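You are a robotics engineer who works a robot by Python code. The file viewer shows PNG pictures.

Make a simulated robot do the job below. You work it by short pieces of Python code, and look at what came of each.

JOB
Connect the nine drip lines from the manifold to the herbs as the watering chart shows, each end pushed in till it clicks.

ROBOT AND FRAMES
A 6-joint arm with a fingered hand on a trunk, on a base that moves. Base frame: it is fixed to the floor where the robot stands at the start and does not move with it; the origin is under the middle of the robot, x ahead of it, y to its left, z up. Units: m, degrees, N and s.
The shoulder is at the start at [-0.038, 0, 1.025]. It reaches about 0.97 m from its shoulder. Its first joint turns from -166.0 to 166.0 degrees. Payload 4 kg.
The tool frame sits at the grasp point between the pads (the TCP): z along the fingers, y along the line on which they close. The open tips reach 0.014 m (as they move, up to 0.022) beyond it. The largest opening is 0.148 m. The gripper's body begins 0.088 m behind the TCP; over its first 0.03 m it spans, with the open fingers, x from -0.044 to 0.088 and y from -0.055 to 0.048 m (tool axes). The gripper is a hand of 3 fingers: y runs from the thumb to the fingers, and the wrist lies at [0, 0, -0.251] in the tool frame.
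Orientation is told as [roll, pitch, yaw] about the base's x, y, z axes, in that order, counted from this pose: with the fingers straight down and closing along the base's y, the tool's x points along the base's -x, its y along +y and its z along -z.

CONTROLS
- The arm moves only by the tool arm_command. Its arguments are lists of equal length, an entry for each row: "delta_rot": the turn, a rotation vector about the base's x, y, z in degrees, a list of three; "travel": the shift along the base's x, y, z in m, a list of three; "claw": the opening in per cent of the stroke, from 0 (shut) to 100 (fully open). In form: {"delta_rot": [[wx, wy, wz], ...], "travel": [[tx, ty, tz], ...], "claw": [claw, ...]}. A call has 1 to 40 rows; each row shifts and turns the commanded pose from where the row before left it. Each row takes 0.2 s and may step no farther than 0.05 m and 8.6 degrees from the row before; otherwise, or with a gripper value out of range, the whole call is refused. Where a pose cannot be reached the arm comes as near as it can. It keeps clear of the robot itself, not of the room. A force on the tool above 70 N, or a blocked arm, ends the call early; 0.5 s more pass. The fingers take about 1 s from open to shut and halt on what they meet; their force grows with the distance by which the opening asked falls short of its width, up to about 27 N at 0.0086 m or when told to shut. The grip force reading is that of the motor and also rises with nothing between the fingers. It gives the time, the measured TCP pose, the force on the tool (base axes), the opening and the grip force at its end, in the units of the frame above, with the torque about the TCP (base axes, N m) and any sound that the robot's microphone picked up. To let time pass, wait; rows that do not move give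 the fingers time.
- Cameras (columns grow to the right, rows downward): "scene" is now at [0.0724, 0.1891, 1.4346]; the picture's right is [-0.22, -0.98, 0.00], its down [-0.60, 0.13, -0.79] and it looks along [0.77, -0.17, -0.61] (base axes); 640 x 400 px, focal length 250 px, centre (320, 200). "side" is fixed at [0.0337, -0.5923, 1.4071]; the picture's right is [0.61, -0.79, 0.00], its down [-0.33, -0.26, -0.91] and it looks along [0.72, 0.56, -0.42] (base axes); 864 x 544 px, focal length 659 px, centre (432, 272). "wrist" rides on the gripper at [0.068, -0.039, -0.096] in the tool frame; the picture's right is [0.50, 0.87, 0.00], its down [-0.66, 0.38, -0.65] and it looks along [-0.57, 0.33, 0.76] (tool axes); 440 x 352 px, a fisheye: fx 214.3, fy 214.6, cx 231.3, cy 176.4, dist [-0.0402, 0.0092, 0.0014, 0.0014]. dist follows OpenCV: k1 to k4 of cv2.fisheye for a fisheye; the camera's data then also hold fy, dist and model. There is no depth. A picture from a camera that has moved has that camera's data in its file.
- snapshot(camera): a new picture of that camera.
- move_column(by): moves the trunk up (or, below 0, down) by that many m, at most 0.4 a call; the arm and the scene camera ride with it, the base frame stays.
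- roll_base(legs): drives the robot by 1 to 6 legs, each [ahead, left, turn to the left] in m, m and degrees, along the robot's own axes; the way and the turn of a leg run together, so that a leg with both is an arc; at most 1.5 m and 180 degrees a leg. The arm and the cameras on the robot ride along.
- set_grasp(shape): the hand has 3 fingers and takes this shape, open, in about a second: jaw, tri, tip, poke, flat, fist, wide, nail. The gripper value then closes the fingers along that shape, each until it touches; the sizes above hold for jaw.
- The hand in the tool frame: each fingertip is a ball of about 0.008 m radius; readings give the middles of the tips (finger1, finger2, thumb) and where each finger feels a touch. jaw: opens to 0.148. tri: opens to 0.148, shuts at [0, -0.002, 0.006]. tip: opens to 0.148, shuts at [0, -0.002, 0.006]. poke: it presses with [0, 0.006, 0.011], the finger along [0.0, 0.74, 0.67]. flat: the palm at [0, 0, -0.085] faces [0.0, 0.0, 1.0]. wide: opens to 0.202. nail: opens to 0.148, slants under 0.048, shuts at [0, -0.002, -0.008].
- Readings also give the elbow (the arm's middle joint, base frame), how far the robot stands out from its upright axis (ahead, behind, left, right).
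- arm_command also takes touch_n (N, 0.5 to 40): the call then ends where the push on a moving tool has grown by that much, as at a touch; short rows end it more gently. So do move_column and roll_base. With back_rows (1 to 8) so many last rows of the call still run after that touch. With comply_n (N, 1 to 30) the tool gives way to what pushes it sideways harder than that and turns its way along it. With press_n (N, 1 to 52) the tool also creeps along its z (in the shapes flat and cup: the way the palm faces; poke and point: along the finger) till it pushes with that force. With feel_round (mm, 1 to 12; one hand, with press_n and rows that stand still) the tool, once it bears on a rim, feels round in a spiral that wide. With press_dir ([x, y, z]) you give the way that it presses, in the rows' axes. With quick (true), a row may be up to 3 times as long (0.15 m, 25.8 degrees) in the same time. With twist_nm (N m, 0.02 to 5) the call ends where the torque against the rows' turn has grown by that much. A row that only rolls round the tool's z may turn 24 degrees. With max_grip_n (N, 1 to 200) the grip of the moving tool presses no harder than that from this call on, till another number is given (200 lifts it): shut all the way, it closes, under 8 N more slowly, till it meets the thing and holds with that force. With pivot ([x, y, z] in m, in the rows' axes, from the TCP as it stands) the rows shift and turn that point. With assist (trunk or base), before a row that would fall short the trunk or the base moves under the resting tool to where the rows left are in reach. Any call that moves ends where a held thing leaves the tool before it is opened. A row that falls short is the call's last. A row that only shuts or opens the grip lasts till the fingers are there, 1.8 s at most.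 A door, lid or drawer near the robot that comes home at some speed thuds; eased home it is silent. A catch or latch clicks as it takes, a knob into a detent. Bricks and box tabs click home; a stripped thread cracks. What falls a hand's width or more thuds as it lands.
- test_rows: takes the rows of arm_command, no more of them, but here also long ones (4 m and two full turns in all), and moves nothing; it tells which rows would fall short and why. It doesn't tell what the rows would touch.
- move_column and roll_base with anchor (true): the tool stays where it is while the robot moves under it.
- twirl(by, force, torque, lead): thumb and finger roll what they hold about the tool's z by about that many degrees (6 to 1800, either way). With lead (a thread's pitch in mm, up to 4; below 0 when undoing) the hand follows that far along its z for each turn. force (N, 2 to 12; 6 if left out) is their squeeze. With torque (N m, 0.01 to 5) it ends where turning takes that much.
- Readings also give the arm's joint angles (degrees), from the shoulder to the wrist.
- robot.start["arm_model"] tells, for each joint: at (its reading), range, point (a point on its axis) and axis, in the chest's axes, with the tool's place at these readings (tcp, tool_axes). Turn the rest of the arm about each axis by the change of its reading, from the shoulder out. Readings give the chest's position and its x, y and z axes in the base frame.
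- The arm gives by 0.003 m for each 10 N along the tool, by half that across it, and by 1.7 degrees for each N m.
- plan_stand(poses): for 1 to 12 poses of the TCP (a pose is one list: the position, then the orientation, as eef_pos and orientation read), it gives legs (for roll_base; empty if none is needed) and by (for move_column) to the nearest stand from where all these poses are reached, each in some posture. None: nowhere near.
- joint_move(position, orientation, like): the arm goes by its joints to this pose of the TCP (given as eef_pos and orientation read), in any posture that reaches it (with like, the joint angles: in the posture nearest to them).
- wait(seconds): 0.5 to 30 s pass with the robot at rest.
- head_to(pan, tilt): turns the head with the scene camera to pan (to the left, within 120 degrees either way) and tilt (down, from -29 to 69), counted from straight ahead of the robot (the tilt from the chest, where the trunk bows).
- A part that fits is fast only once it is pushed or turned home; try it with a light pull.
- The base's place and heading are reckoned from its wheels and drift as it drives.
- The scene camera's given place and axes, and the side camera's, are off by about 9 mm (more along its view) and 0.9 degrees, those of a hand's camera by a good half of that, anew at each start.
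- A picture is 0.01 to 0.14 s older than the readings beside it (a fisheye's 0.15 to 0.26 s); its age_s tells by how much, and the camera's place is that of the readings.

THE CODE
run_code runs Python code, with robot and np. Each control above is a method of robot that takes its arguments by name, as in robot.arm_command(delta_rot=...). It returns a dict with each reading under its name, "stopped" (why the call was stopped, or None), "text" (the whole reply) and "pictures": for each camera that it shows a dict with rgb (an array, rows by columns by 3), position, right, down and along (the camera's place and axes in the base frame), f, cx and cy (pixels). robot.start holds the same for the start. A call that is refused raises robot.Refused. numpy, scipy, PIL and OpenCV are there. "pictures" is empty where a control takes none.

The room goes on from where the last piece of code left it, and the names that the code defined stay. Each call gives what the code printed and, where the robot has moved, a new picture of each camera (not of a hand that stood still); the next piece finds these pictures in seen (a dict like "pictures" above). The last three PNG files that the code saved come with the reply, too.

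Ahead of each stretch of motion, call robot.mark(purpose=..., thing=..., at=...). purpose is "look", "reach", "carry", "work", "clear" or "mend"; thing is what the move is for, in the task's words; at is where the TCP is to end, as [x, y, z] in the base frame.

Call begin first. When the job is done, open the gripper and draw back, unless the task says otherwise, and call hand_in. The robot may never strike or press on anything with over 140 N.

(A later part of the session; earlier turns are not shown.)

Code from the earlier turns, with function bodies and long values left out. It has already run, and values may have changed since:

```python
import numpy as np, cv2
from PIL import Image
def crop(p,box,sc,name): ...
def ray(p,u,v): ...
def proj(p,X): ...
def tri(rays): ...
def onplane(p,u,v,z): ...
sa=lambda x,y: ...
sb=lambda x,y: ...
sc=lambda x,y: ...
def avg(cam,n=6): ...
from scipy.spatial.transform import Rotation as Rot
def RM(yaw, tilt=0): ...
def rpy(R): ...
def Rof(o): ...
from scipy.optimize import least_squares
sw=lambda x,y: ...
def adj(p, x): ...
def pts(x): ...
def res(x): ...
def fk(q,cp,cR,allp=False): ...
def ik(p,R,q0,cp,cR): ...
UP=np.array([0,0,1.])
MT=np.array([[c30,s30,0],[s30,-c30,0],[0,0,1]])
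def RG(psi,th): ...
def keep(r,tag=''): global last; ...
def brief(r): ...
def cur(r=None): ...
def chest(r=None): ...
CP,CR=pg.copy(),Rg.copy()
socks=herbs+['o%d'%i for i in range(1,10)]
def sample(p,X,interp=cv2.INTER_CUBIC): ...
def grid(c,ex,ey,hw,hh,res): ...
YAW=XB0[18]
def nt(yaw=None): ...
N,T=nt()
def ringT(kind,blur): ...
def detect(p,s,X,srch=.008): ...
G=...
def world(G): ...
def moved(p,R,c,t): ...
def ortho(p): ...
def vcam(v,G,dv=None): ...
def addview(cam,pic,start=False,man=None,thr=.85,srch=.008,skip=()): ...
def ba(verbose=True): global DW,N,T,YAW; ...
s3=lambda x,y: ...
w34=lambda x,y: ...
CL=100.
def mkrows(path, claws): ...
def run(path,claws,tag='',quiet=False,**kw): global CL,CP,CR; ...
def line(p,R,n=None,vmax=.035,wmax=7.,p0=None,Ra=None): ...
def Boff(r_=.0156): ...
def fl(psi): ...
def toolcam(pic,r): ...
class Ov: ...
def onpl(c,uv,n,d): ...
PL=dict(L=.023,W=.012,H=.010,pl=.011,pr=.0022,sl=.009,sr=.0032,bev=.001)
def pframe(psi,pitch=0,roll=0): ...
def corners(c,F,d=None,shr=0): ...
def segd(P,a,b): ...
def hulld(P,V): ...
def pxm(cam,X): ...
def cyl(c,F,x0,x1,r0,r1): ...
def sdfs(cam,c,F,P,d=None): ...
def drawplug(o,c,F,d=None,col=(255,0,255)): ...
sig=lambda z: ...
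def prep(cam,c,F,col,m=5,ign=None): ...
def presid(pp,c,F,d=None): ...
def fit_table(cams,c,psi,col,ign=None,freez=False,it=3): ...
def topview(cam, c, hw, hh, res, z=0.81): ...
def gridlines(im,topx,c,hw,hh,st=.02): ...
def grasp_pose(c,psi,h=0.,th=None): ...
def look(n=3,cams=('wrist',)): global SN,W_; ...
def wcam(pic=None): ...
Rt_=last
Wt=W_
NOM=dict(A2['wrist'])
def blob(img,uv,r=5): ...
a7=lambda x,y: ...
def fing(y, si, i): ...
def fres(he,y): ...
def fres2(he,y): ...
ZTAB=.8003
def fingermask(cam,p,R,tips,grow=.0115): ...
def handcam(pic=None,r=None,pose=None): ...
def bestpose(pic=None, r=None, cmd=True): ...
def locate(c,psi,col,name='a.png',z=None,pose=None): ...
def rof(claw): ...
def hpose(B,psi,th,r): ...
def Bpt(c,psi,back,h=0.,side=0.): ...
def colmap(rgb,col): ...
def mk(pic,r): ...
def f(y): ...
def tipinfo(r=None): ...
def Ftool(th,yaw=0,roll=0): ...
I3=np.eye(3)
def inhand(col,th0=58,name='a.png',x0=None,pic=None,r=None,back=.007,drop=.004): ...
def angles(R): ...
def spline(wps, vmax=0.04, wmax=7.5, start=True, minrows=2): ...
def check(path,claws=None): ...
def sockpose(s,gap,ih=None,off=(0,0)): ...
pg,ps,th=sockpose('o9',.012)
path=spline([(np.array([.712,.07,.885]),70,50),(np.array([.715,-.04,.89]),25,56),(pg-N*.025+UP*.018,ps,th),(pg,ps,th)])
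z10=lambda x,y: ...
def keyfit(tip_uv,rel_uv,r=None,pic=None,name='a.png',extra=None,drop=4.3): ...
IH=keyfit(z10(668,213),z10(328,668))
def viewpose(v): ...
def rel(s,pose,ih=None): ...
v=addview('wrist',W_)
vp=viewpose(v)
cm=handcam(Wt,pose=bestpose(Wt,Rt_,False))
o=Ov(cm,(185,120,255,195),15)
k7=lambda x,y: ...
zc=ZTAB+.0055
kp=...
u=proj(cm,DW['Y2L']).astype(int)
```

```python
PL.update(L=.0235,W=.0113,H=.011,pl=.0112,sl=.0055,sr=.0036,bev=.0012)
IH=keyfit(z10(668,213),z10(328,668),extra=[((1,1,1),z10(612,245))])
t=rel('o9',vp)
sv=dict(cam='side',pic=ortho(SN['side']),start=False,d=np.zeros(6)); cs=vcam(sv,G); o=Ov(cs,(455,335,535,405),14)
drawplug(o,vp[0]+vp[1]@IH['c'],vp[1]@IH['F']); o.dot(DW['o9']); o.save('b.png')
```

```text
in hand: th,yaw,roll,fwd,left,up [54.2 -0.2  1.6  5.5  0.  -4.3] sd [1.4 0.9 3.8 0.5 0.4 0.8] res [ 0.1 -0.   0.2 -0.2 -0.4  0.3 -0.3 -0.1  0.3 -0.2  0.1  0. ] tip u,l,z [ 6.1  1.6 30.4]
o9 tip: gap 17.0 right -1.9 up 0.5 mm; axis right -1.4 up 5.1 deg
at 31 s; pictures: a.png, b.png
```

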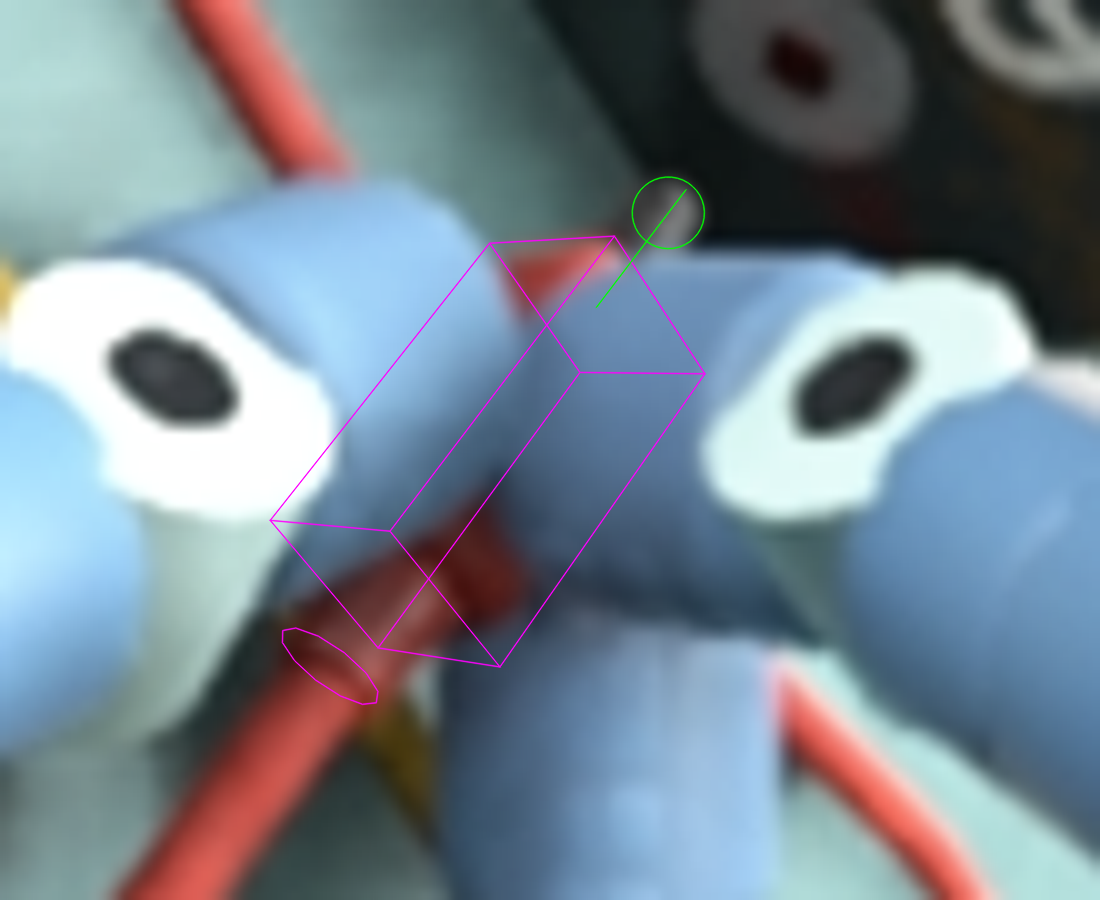

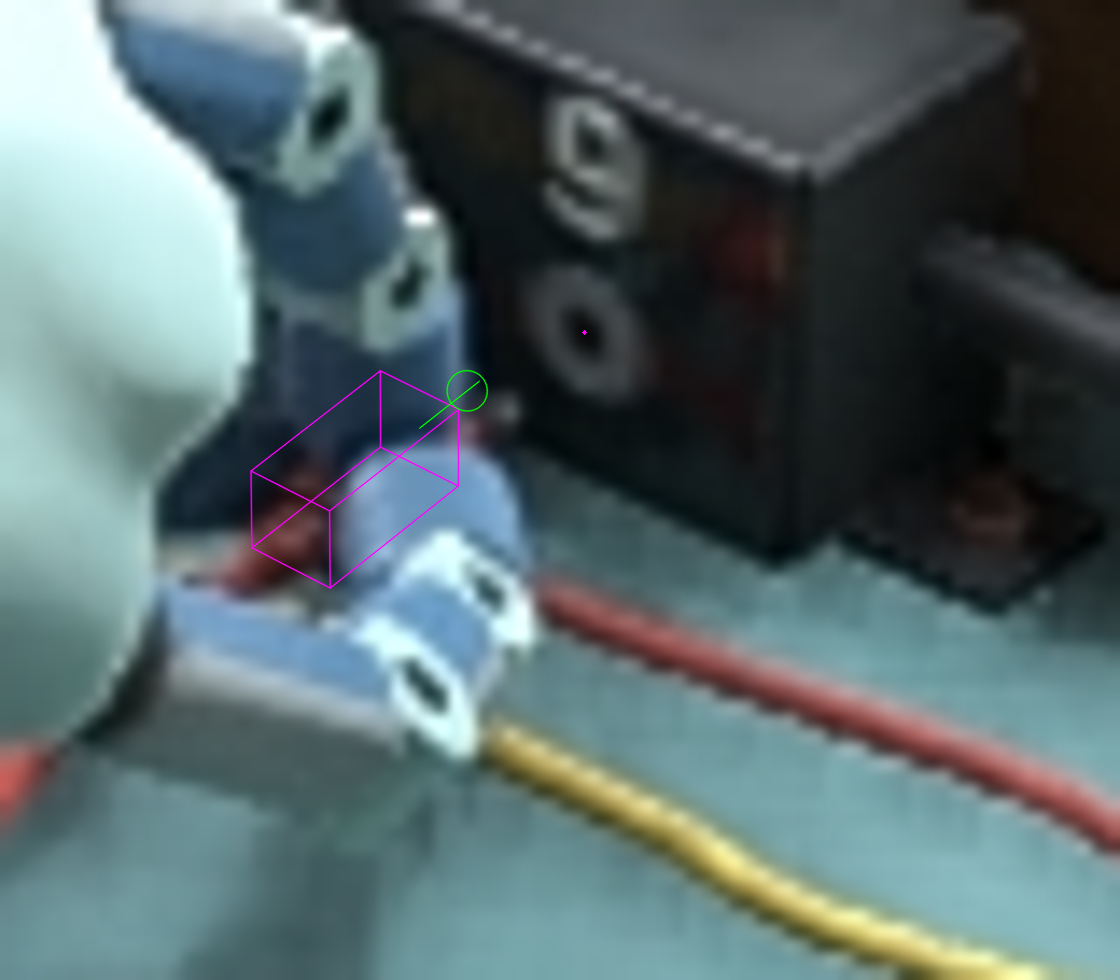

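```python
def keyfit2(tip_uv,extra,side=None,r=None,pic=None,name='a.png',drop=4.3,pose_w=None):
    r=r or last; cm=handcam(pic,pose=(np.zeros(3),I3)); tips=np.array(r['fingertips']); B=(tips[1]+tips[2])/2
    def pose(x):
        F=Ftool(x[0],x[1],x[2]); return B+F@(x[3:6]*.001),F
    xp=np.array([60,0,0,7,0,-drop]); sd=np.array([20,4,8,6,.6,1.5])
    def f(x):
        c,F=pose(x); tc_=c+F[:,0]*(PL['L']/2+PL['pl']-PL['pr']); e=list((proj(cm,tc_)-tip_uv)/.4)
        if side is not None: e+=list((proj(side[0],pose_w[0]+pose_w[1]@tc_)-side[1])/.45)
        for sg,uv in extra: e+=list((proj(cm,c+F@(np.array(sg)*[PL['L']/2-.0006,PL['W']/2-.0006,PL['H']/2-.0006]))-uv)/1.)
        return np.r_[e,(x-xp)/sd]
    s=least_squares(f,xp); x=s.x; c,F=pose(x)
    o=Ov(cm,(165,115,275,205),10); drawplug(o,c,F); o.poly(cyl(c,F,-PL['L']/2,-PL['L']/2-PL['sl'],PL['sr']*1.08,PL['sr']*.92)[12:],closed=True); o.save(name)
    tip=c+F[:,0]*(PL['L']/2+PL['pl'])
    print('in hand: th,yaw,roll,fwd,left,up',np.round(x,1),'sd',np.round(np.sqrt(np.diag(np.linalg.inv(s.jac.T@s.jac))),1),'res',np.round(s.fun,1),'tip u,l,z',np.round(MT@tip*1000,1))
    return dict(c=c,F=F,tip=tip,x=x)
ex=[((1,1,1),z10(612,245)),((-1,-1,1),z10(527,585))]
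IH=keyfit2(z10(668,213),ex,name='c.png'); rel('o9',vp)
IH=keyfit2(z10(668,213),ex,side=(cs,np.array([455+503/14-.5,335+411/14-.5])),pose_w=vp); t=rel('o9',vp)
o=Ov(cs,(455,335,535,405),14); drawplug(o,vp[0]+vp[1]@IH['c'],vp[1]@IH['F'])
for t_ in last['fingertips']: o.ball(vp[0]+vp[1]@np.array(t_),.0095,(255,255,0))
o.save('b.png')
```

```text
in hand: th,yaw,roll,fwd,left,up [61.  -4.3 -3.3  9.9 -0.1 -5.1] sd [1.4 1.2 4.4 0.9 0.5 1. ] res [-0.1  0.2  0.3 -1.9  0.1  1.2  0.1 -1.1 -0.4  0.5 -0.1 -0.5] tip u,l,z [ 4.3 -1.3 35.9]
o9 tip: gap 13.1 right 0.9 up -3.8 mm; axis right 2.8 up -1.7 deg
in hand: th,yaw,roll,fwd,left,up [60.8 -4.1 -3.4  9.6  0.  -4.9] sd [1.4 1.1 4.4 0.5 0.5 0.8] res [ 0.   0.1 -0.1  0.4  0.3 -1.9  0.   1.4  0.  -1.  -0.4  0.4  0.  -0.4] tip u,l,z [ 4.5 -1.1 35.5]
o9 tip: gap 13.3 right 0.7 up -3.5 mm; axis right 2.5 up -1.5 deg
at 31 s; pictures: c.png, a.png, b.png
```

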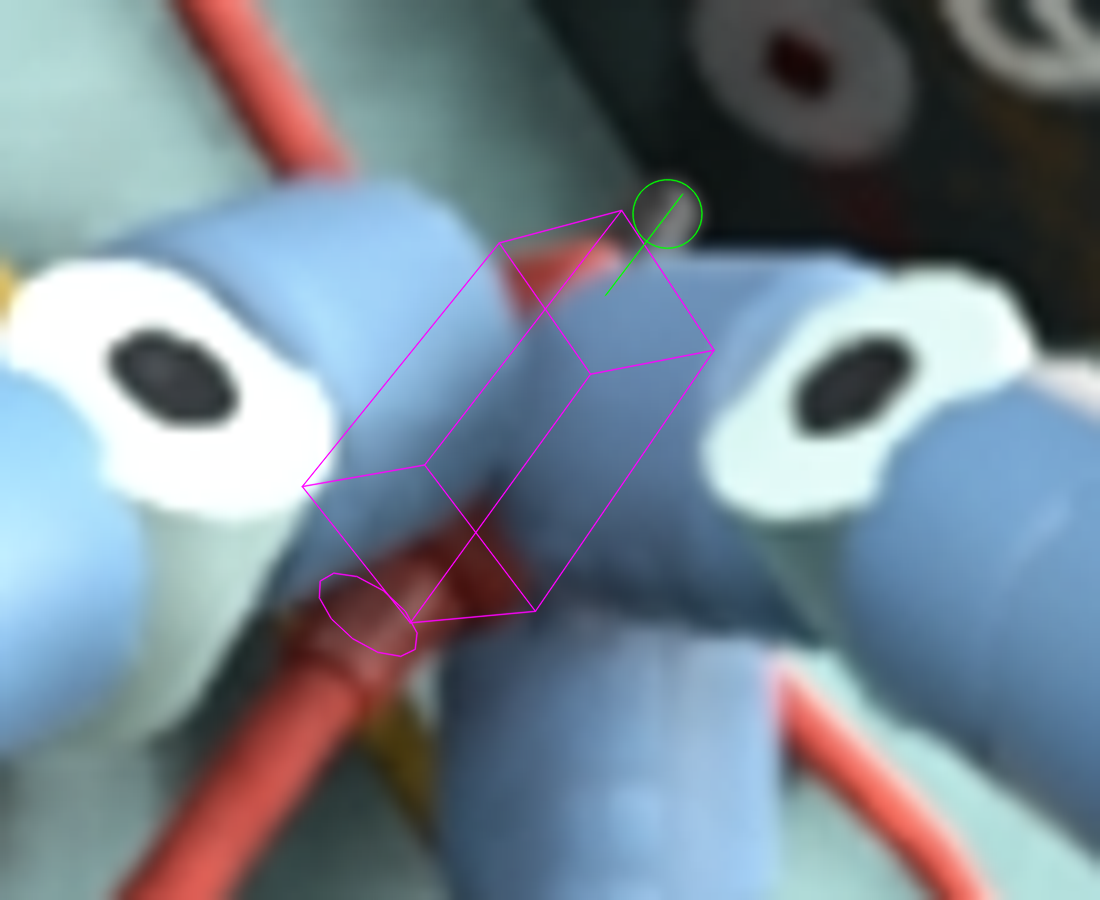

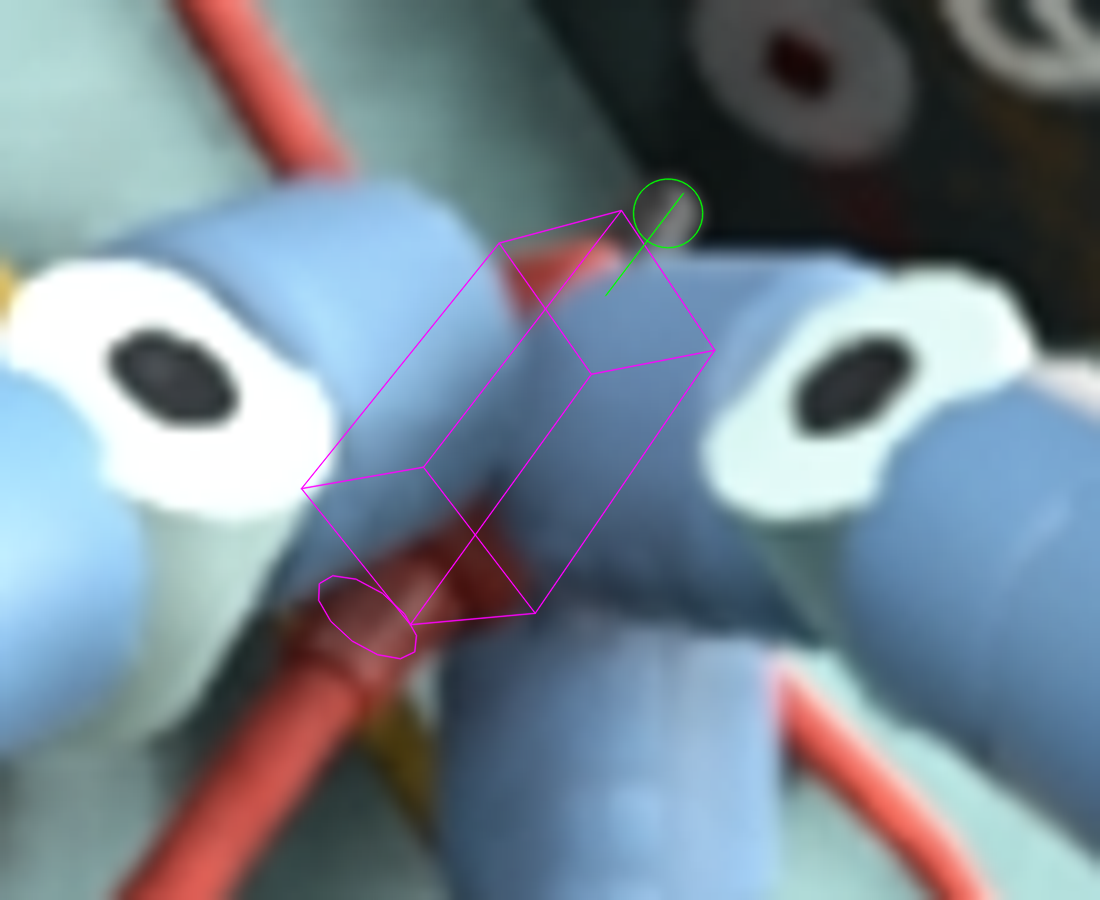

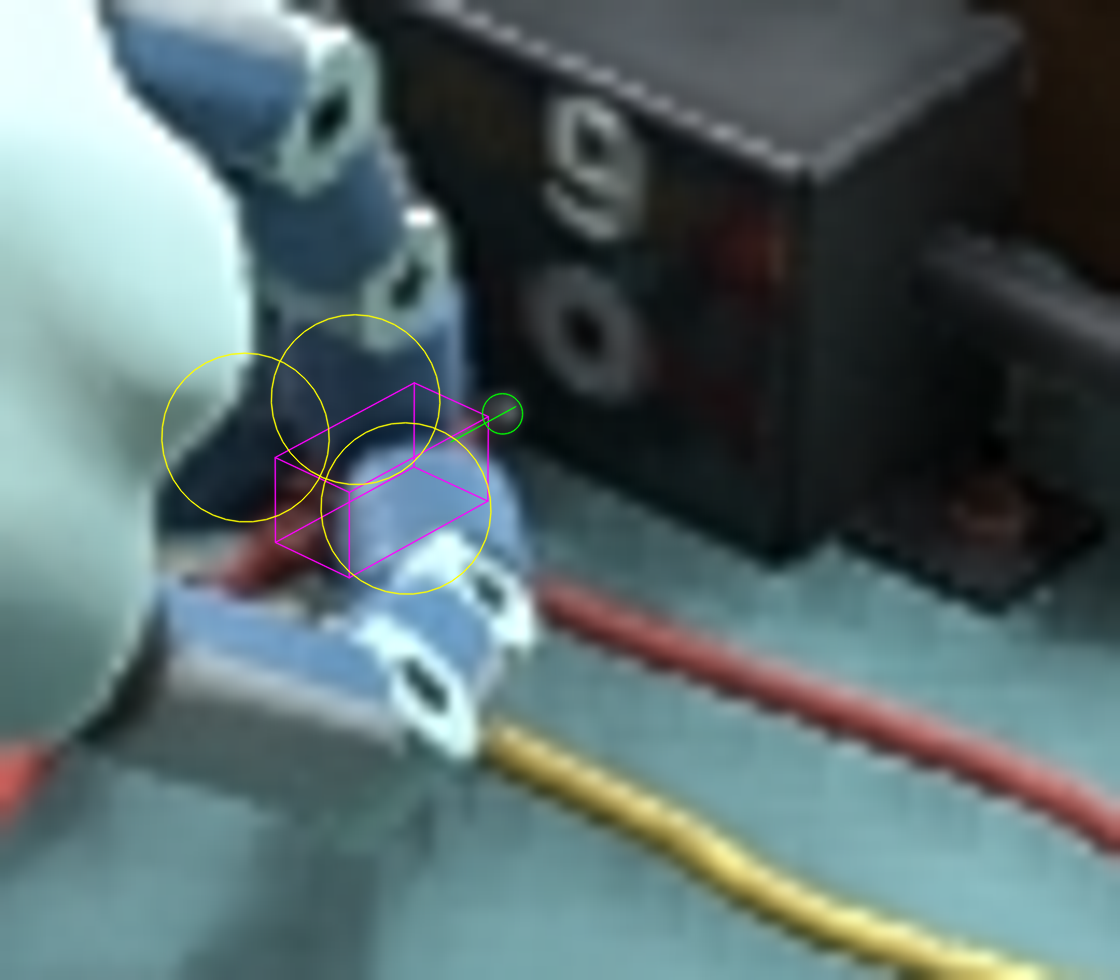

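```python
def align(s,vp,gap,ih=None,off=(0,0),turn=1.):
    # commanded pose that puts the pin on the socket's axis, given the measured tool pose vp
    ih=ih or IH; a=vp[1]@ih['F'][:,0]; ax=np.cross(a,N); dR=Rot.from_rotvec(ax*turn).as_matrix()
    Rn=dR@vp[1]; pn=DW[s]-N*gap+T*off[0]+UP*off[1]-Rn@ih['tip']
    return CP+(pn-vp[0]),dR@CR
pg,Rg=align('o9',vp,.003)
path=line(pg,Rg,n=3)
r=run(path+[path[-1]]*2,[0]*5,'align'); tipinfo()
def sidecam(pic=None): return vcam(dict(cam='side',pic=ortho(pic or SN['side']),start=False,d=np.zeros(6)),G)
def resect(pic=None,pose=None,skip=(),thr=.85):
    # tool pose from the rings in this wrist picture, with the readings as a prior
    pose=pose or bestpose(pic,cmd=False); cm=handcam(pic,pose=pose); obs={}
    for s_ in socks:
        if s_ in skip: continue
        o=detect(cm,s_,DW[s_],.005)
        if o and o[1]>thr: obs[s_]=o[0]
    def ps(x): return pose[0]+x[3:]*.001,Rot.from_rotvec(np.radians(x[:3])).as_matrix()@pose[1]
    def f(x):
        c=handcam(pic,pose=ps(x)); return np.concatenate([(proj(c,DW[k])-uv)/.25 for k,uv in obs.items()]+[x[:3]/.15,x[3:]/.8])
    s=least_squares(f,np.zeros(6),loss='soft_l1',f_scale=2); print('rings',list(obs),'corr',np.round(s.x,2),'rms',round(float(np.sqrt(np.mean(s.fun**2))),2))
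    return ps(s.x)
def show2(s,vp,ih=None,draw=True):
    ih=ih or IH
    cm=handcam(pose=vp); o=Ov(cm,(185,95,275,185),10); cs=sidecam(); u=proj(cs,DW[s]).astype(int); o2=Ov(cs,(u[0]-30,u[1]-20,u[0]+15,u[1]+25),20)
    for q in (o,o2):
        if draw:
            c=vp[0]+vp[1]@ih['c'];F=vp[1]@ih['F']; q.ball(c+F[:,0]*(PL['L']/2+PL['pl']-PL['pr']),PL['pr'],(0,255,0)); q.dot(DW[s])
    im=np.hstack([o.im,o2.im]); print('wrist origin',o.box[:2],'x10; side origin',o2.box[:2],'x20 from column 900'); Image.fromarray(im).save('b.png'); return o,o2
look(3,('wrist','side')); vp=resect(); rel('o9',vp); show2('o9',vp)
```

```text
t 32.0 stop None p [0.7777, -0.1119, 0.8355] o [42.1, 49.1, -131.3] F [0.8, 0.4, 0.7] M [0.0, 0.02, -0.02] open 0.0115 gf 7.5
  tips [[0.0023, -0.0003, 0.0054], [-0.0109, 0.0054, 0.0044], [0.0002, -0.0151, 0.0052]] q [22.9, 30.0, 0.0, 128.4, -26.1, -51.9, 70.1]
   ['mean force: [-0.12, -0.15, -0.22]', 'touch: [[-0.0034, -0.0014, 0.0061], [-0.0079, 0.0009, 0.0038], [-0.0034, -0.0094, 0.0045]]', "joints allow a turn about the tool's z of: [100.0, -240.0]"]
  p-cmd mm [-0.8 -0.9 -0.7] rot [-0.05  0.05 -0.08]
    top u,l,z mm [1.8 1.4 5.4] height over table 34.2
    right u,l,z mm [ -6.7 -10.1   4.4] height over table 27.2
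    left u,l,z mm [-7.4 13.2  5.2] height over table 26.2
    touch top [-3.6 -0.5  6.1] height 29.1
    touch right [-6.4 -4.7  3.8] height 27.8
    touch left [-7.6  6.4  4.5] height 26.3
rings ['sage', 'savory', 'thyme', 'o7', 'o8'] corr [-0.04  0.04  0.03 -1.98  0.48 -0.89] rms 0.78
o9 tip: gap 2.7 right -0.3 up 0.4 mm; axis right 0.0 up 0.1 deg
wrist origin (185, 95) x10; side origin (np.int64(466), np.int64(338)) x20 from column 900
at 32 s; pictures: scene, wrist, side, b.png
```

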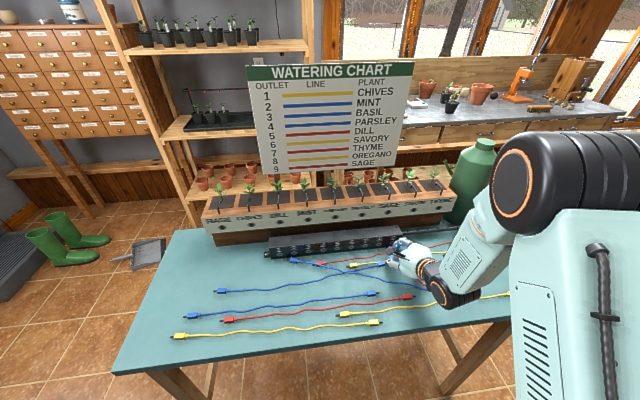

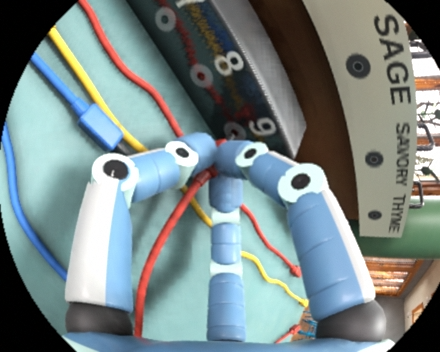

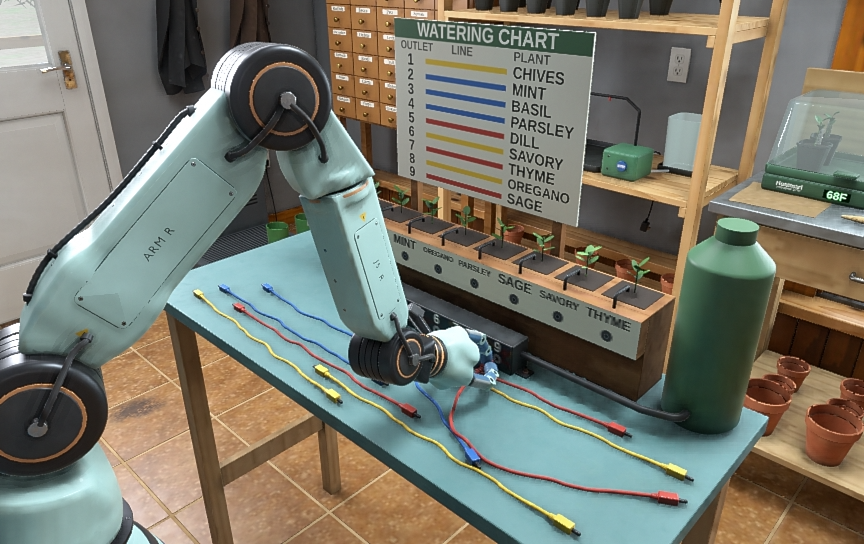

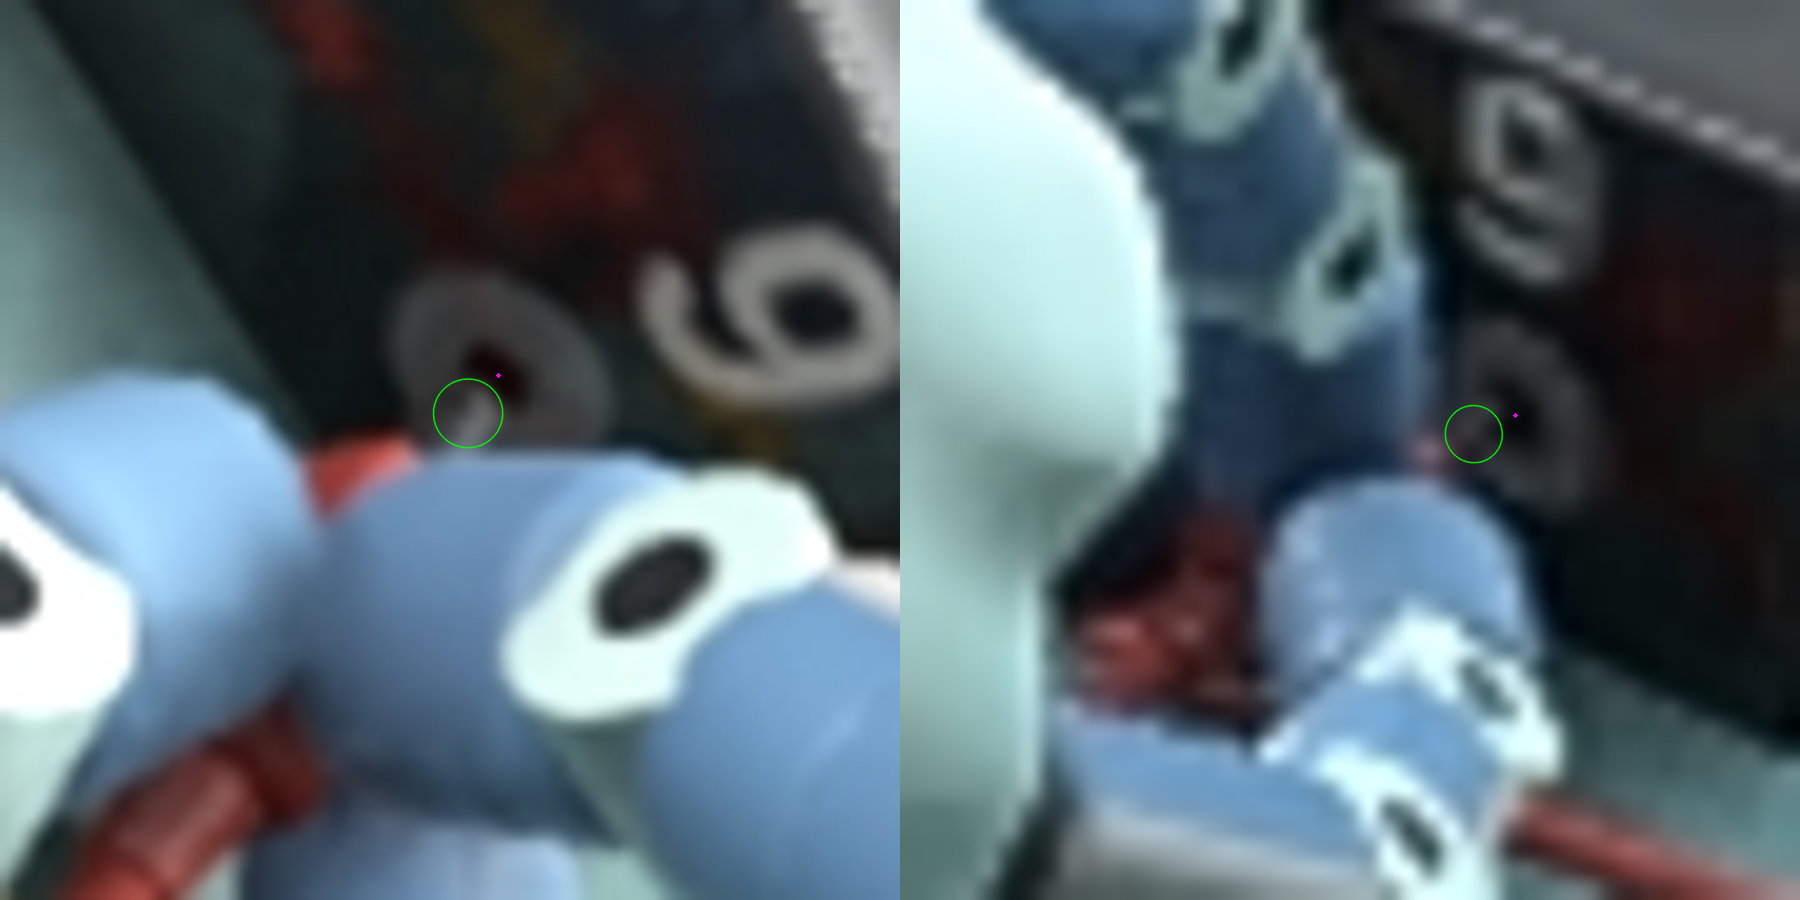

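```python
robot.mark(purpose="work",thing="red drip line into outlet 9",at=[float(v) for v in cur()[0]+N*.014])
p0=CP.copy(); m0=cur()[0]
path=[(p0+N*d-UP*.0003+T*.0002,CR) for d in (.003,.006,.009,.012,.014)]
r=run(path,[0]*5,'push',touch_n=6); tipinfo(); print((cur()[0]-m0)@N)
look(3,('wrist','side')); vp=resect(); rel('o9',vp); show2('o9',vp,draw=False)
```

```text
t 33.7 stop stopped in row 5: the force on the tool changed by as much as was asked; the commanded pose now lies on the row's line, as far along as the tool got p [0.7866, -0.1142, 0.8359] o [42.1, 49.1, -131.3] F [-1.2, 0.4, 0.5] M [0.01, 0.01, 0.04] open 0.0121 gf 10.2
  tips [[0.001, -0.0001, 0.0039], [-0.0109, 0.0054, 0.0044], [-0.0003, -0.014, 0.0034]] q [22.6, 30.5, 0.0, 126.5, -26.3, -50.6, 70.8]
   ['touch: [[-0.0048, -0.0017, 0.0063], [-0.0079, 0.0013, 0.0039], [-0.0028, -0.0093, 0.0042]]', "joints allow a turn about the tool's z of: [100.0, -240.0]", "stopped in row 5: the force on the tool changed by as much as was asked; the commanded pose now lies on the row's line, as far along as the tool got"]
  p-cmd mm [-5.8 -1.6 -0. ] rot [-0.05  0.05 -0.08]
    top u,l,z mm [0.8 0.6 3.9] height over table 34.4
    right u,l,z mm [ -6.7 -10.1   4.4] height over table 27.6
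    left u,l,z mm [-7.3 12.   3.4] height over table 27.6
    touch top [-5.  -0.9  6.3] height 28.2
    touch right [-6.2 -5.1  3.9] height 28.3
    touch left [-7.1  6.7  4.2] height 27.4
0.009076042109915887
rings ['sage', 'savory', 'thyme', 'o7', 'o8'] corr [-0.1   0.04  0.04 -0.54  1.04 -0.7 ] rms 0.54
o9 tip: gap -7.7 right 0.2 up 1.1 mm; axis right 0.0 up 0.1 deg
wrist origin (185, 95) x10; side origin (np.int64(466), np.int64(338)) x20 from column 900
at 34 s; pictures: scene, wrist, side, b.png
```

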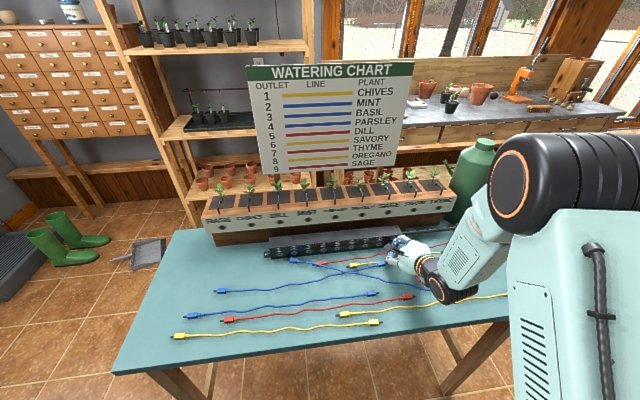

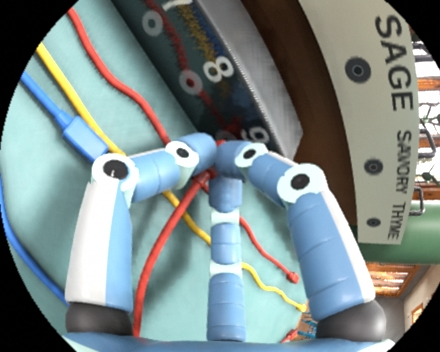

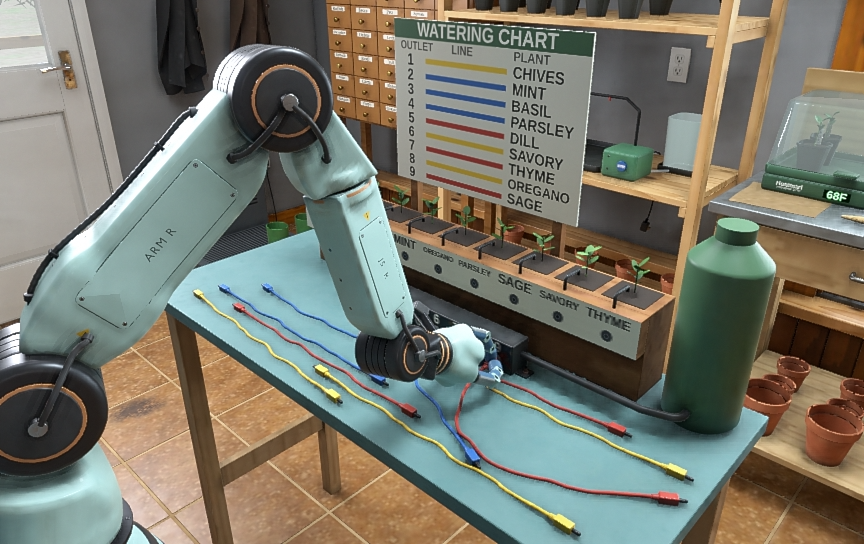

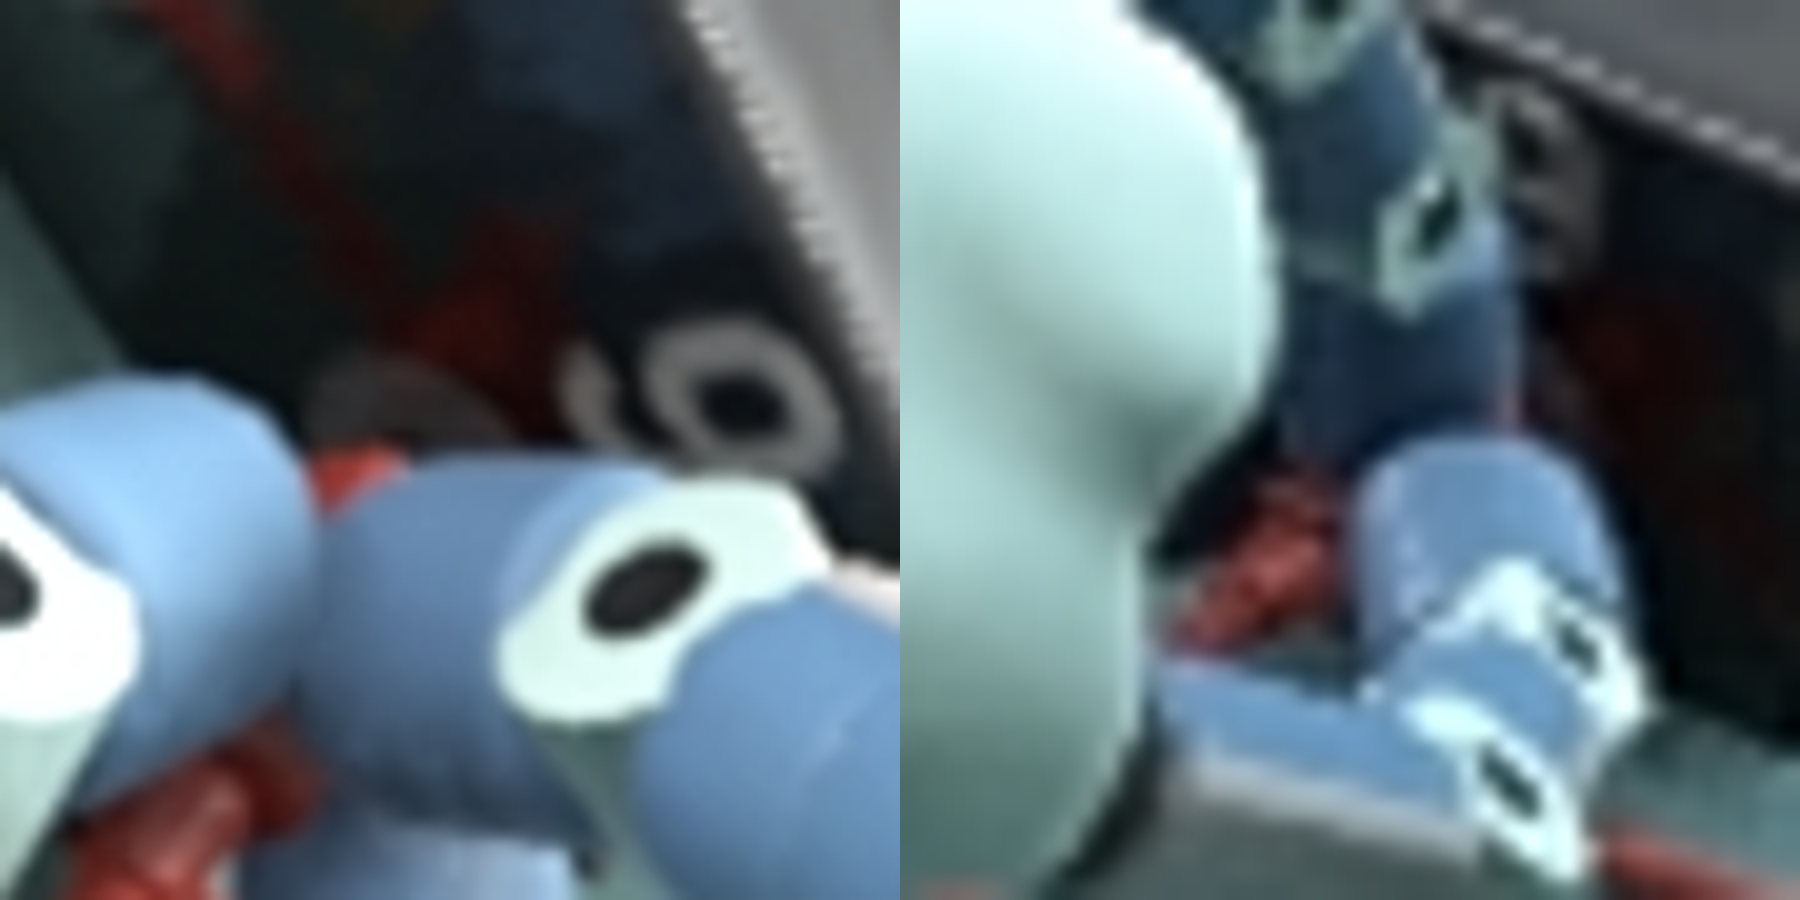

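```python
p0=CP.copy(); m0=cur()[0]
path=[(p0+N*d-UP*min(d*.3,.0008),CR) for d in (.002,.004,.0055,.007)]
r=run(path,[0]*4,'push2',touch_n=18,max_grip_n=14); tipinfo(); print((cur()[0]-m0)@N)
look(3,('wrist','side')); vp=resect(); rel('o9',vp); show2('o9',vp,draw=False)
```

```text
t 35.0 stop None p [0.7902, -0.1128, 0.8354] o [41.9, 49.1, -131.5] F [-10.9, 0.8, 3.0] M [0.0, 0.05, 0.0] open 0.0125 gf 14.2
  tips [[0.0014, -0.001, 0.0044], [-0.011, 0.0048, 0.0027], [-0.0003, -0.014, 0.0034]] q [22.3, 30.6, 0.0, 125.8, -26.2, -49.9, 71.0]
   ['touch: [[-0.0034, -0.0022, 0.0078], [-0.0077, 0.0012, 0.0042], [-0.0031, -0.0092, 0.0034]]', "joints allow a turn about the tool's z of: [100.0, -240.0]"]
  p-cmd mm [-3.4  2.1  0.3] rot [ 0.09  0.1  -0.05]
    top u,l,z mm [0.7 1.6 4.4] height over table 33.6
    right u,l,z mm [-7.1 -9.7  2.7] height over table 27.6
    left u,l,z mm [-7.3 12.   3.4] height over table 27.1
    touch top [-4.   0.2  7.8] height 27.8
    touch right [-6.1 -4.9  4.2] height 27.8
    touch left [-7.3  6.4  3.4] height 27.1
0.0034533525281168673
rings ['sage', 'savory', 'thyme', 'o7', 'o8'] corr [-0.1   0.06  0.04 -1.27  0.33 -1.15] rms 0.64
o9 tip: gap -10.3 right -0.1 up 0.7 mm; axis right 0.1 up -0.0 deg
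wrist origin (185, 95) x10; side origin (np.int64(466), np.int64(338)) x20 from column 900
at 35 s; pictures: scene, wrist, side, b.png
```

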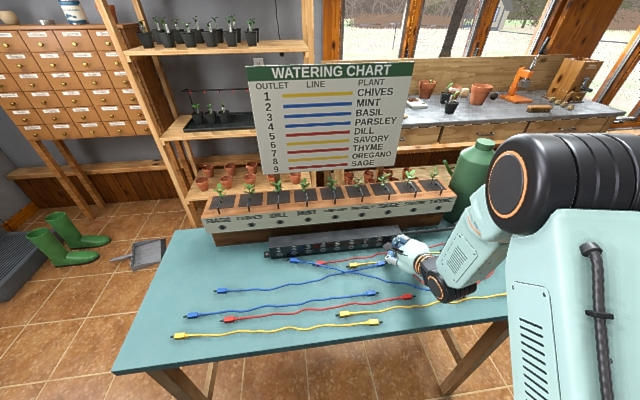

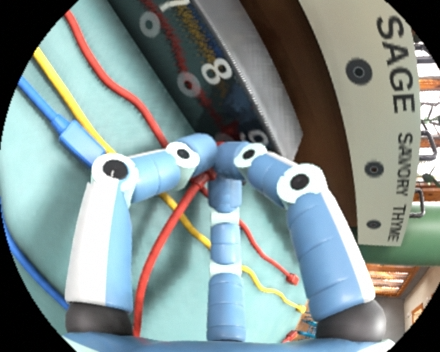

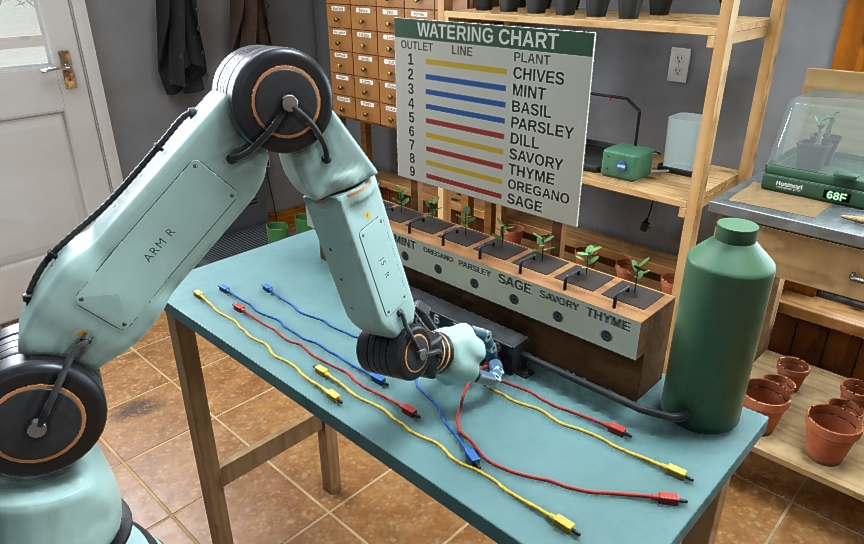

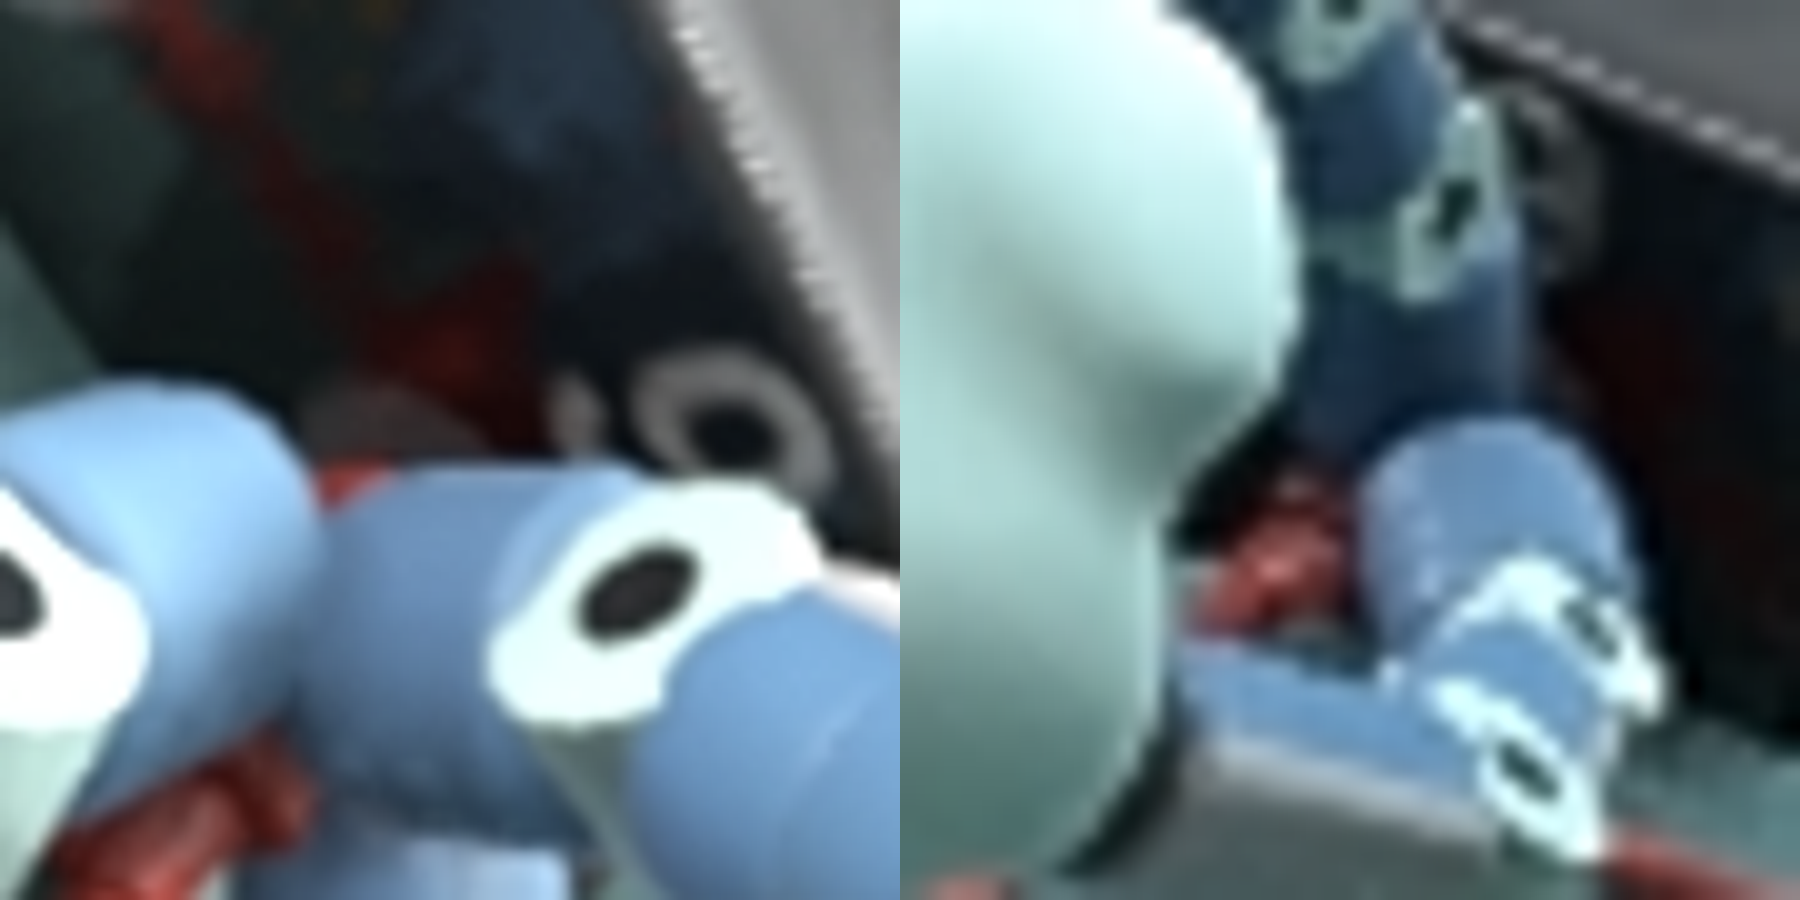

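```python
p0=CP.copy(); m0=cur()[0]
path=[(p0+N*d,CR) for d in (.0015,.003,.004)]
r=run(path,[0]*3,'push3',max_grip_n=20); tipinfo(); print((cur()[0]-m0)@N); print(r['text'])
look(3,('wrist','side')); vp=resect(); rel('o9',vp); show2('o9',vp,draw=False)
```

```text
t 36.1 stop None p [0.793, -0.1127, 0.8361] o [42.1, 49.1, -131.4] F [-9.9, 1.2, 2.5] M [0.03, 0.03, 0.01] open 0.0134 gf 20.0
  tips [[0.0014, -0.001, 0.0044], [-0.011, 0.0048, 0.0027], [0.0005, -0.0129, 0.0039]] q [22.2, 30.8, 0.0, 125.2, -26.1, -49.5, 71.2]
   ['touch: [[-0.0018, -0.0032, 0.008], [-0.0082, 0.0013, 0.004], [-0.0018, -0.0089, 0.0033]]', "joints allow a turn about the tool's z of: [100.0, -240.0]", 'heard: snap']
  p-cmd mm [-4.6  2.5  1. ] rot [ 0.  -0.  -0.1]
    top u,l,z mm [0.7 1.6 4.4] height over table 34.3
    right u,l,z mm [-7.1 -9.7  2.7] height over table 28.3
    left u,l,z mm [-6.  11.4  3.9] height over table 28.6
    touch top [-3.2  1.9  8. ] height 29.1
    touch right [-6.5 -5.2  4. ] height 28.2
    touch left [-6.   6.8  3.3] height 28.9
0.0027783888111088373
time: 36.1
eef_pos: [0.793, -0.1127, 0.8361]
orientation: [42.1, 49.1, -131.4]
ft_force: [-9.9, 1.2, 2.5]
moment: [0.03, 0.03, 0.01]
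opening: 0.0134
gripper_force: 20.0
shape: tip
fingertips: [[0.0014, -0.001, 0.0044], [-0.011, 0.0048, 0.0027], [0.0005, -0.0129, 0.0039]]
touch: [[-0.0018, -0.0032, 0.008], [-0.0082, 0.0013, 0.004], [-0.0018, -0.0089, 0.0033]]
joint angles: [22.2, 30.8, 0.0, 125.2, -26.1, -49.5, 71.2]
elbow: [0.4728, -0.0433, 1.2838]
joints allow a turn about the tool's z of: [100.0, -240.0]
trunk travel left (down, up): [-0.175, 0.142]
robot x, y, heading: [0.2465, 0.0447, 0.1]
stands out: [0.557, 0.314, 0.352, 0.26]
chest position: [0.1806, 0.0413, 1.0305]
chest axes: [[0.9825, 0.0052, -0.1864], [-0.0054, 1.0, -0.0002], [0.1864, 0.0012, 0.9825]]
head pan, tilt: [-12.5, 37.9]
heard: snap
rings ['sage', 'savory', 'thyme', 'o7', 'o8'] corr [-0.14  0.04  0.04 -0.91  0.34 -0.62] rms 0.51
o9 tip: gap -14.6 right -0.1 up 1.1 mm; axis right 0.1 up 0.1 deg
wrist origin (185, 95) x10; side origin (np.int64(466), np.int64(338)) x20 from column 900
at 36 s; pictures: scene, wrist, side, b.png
```

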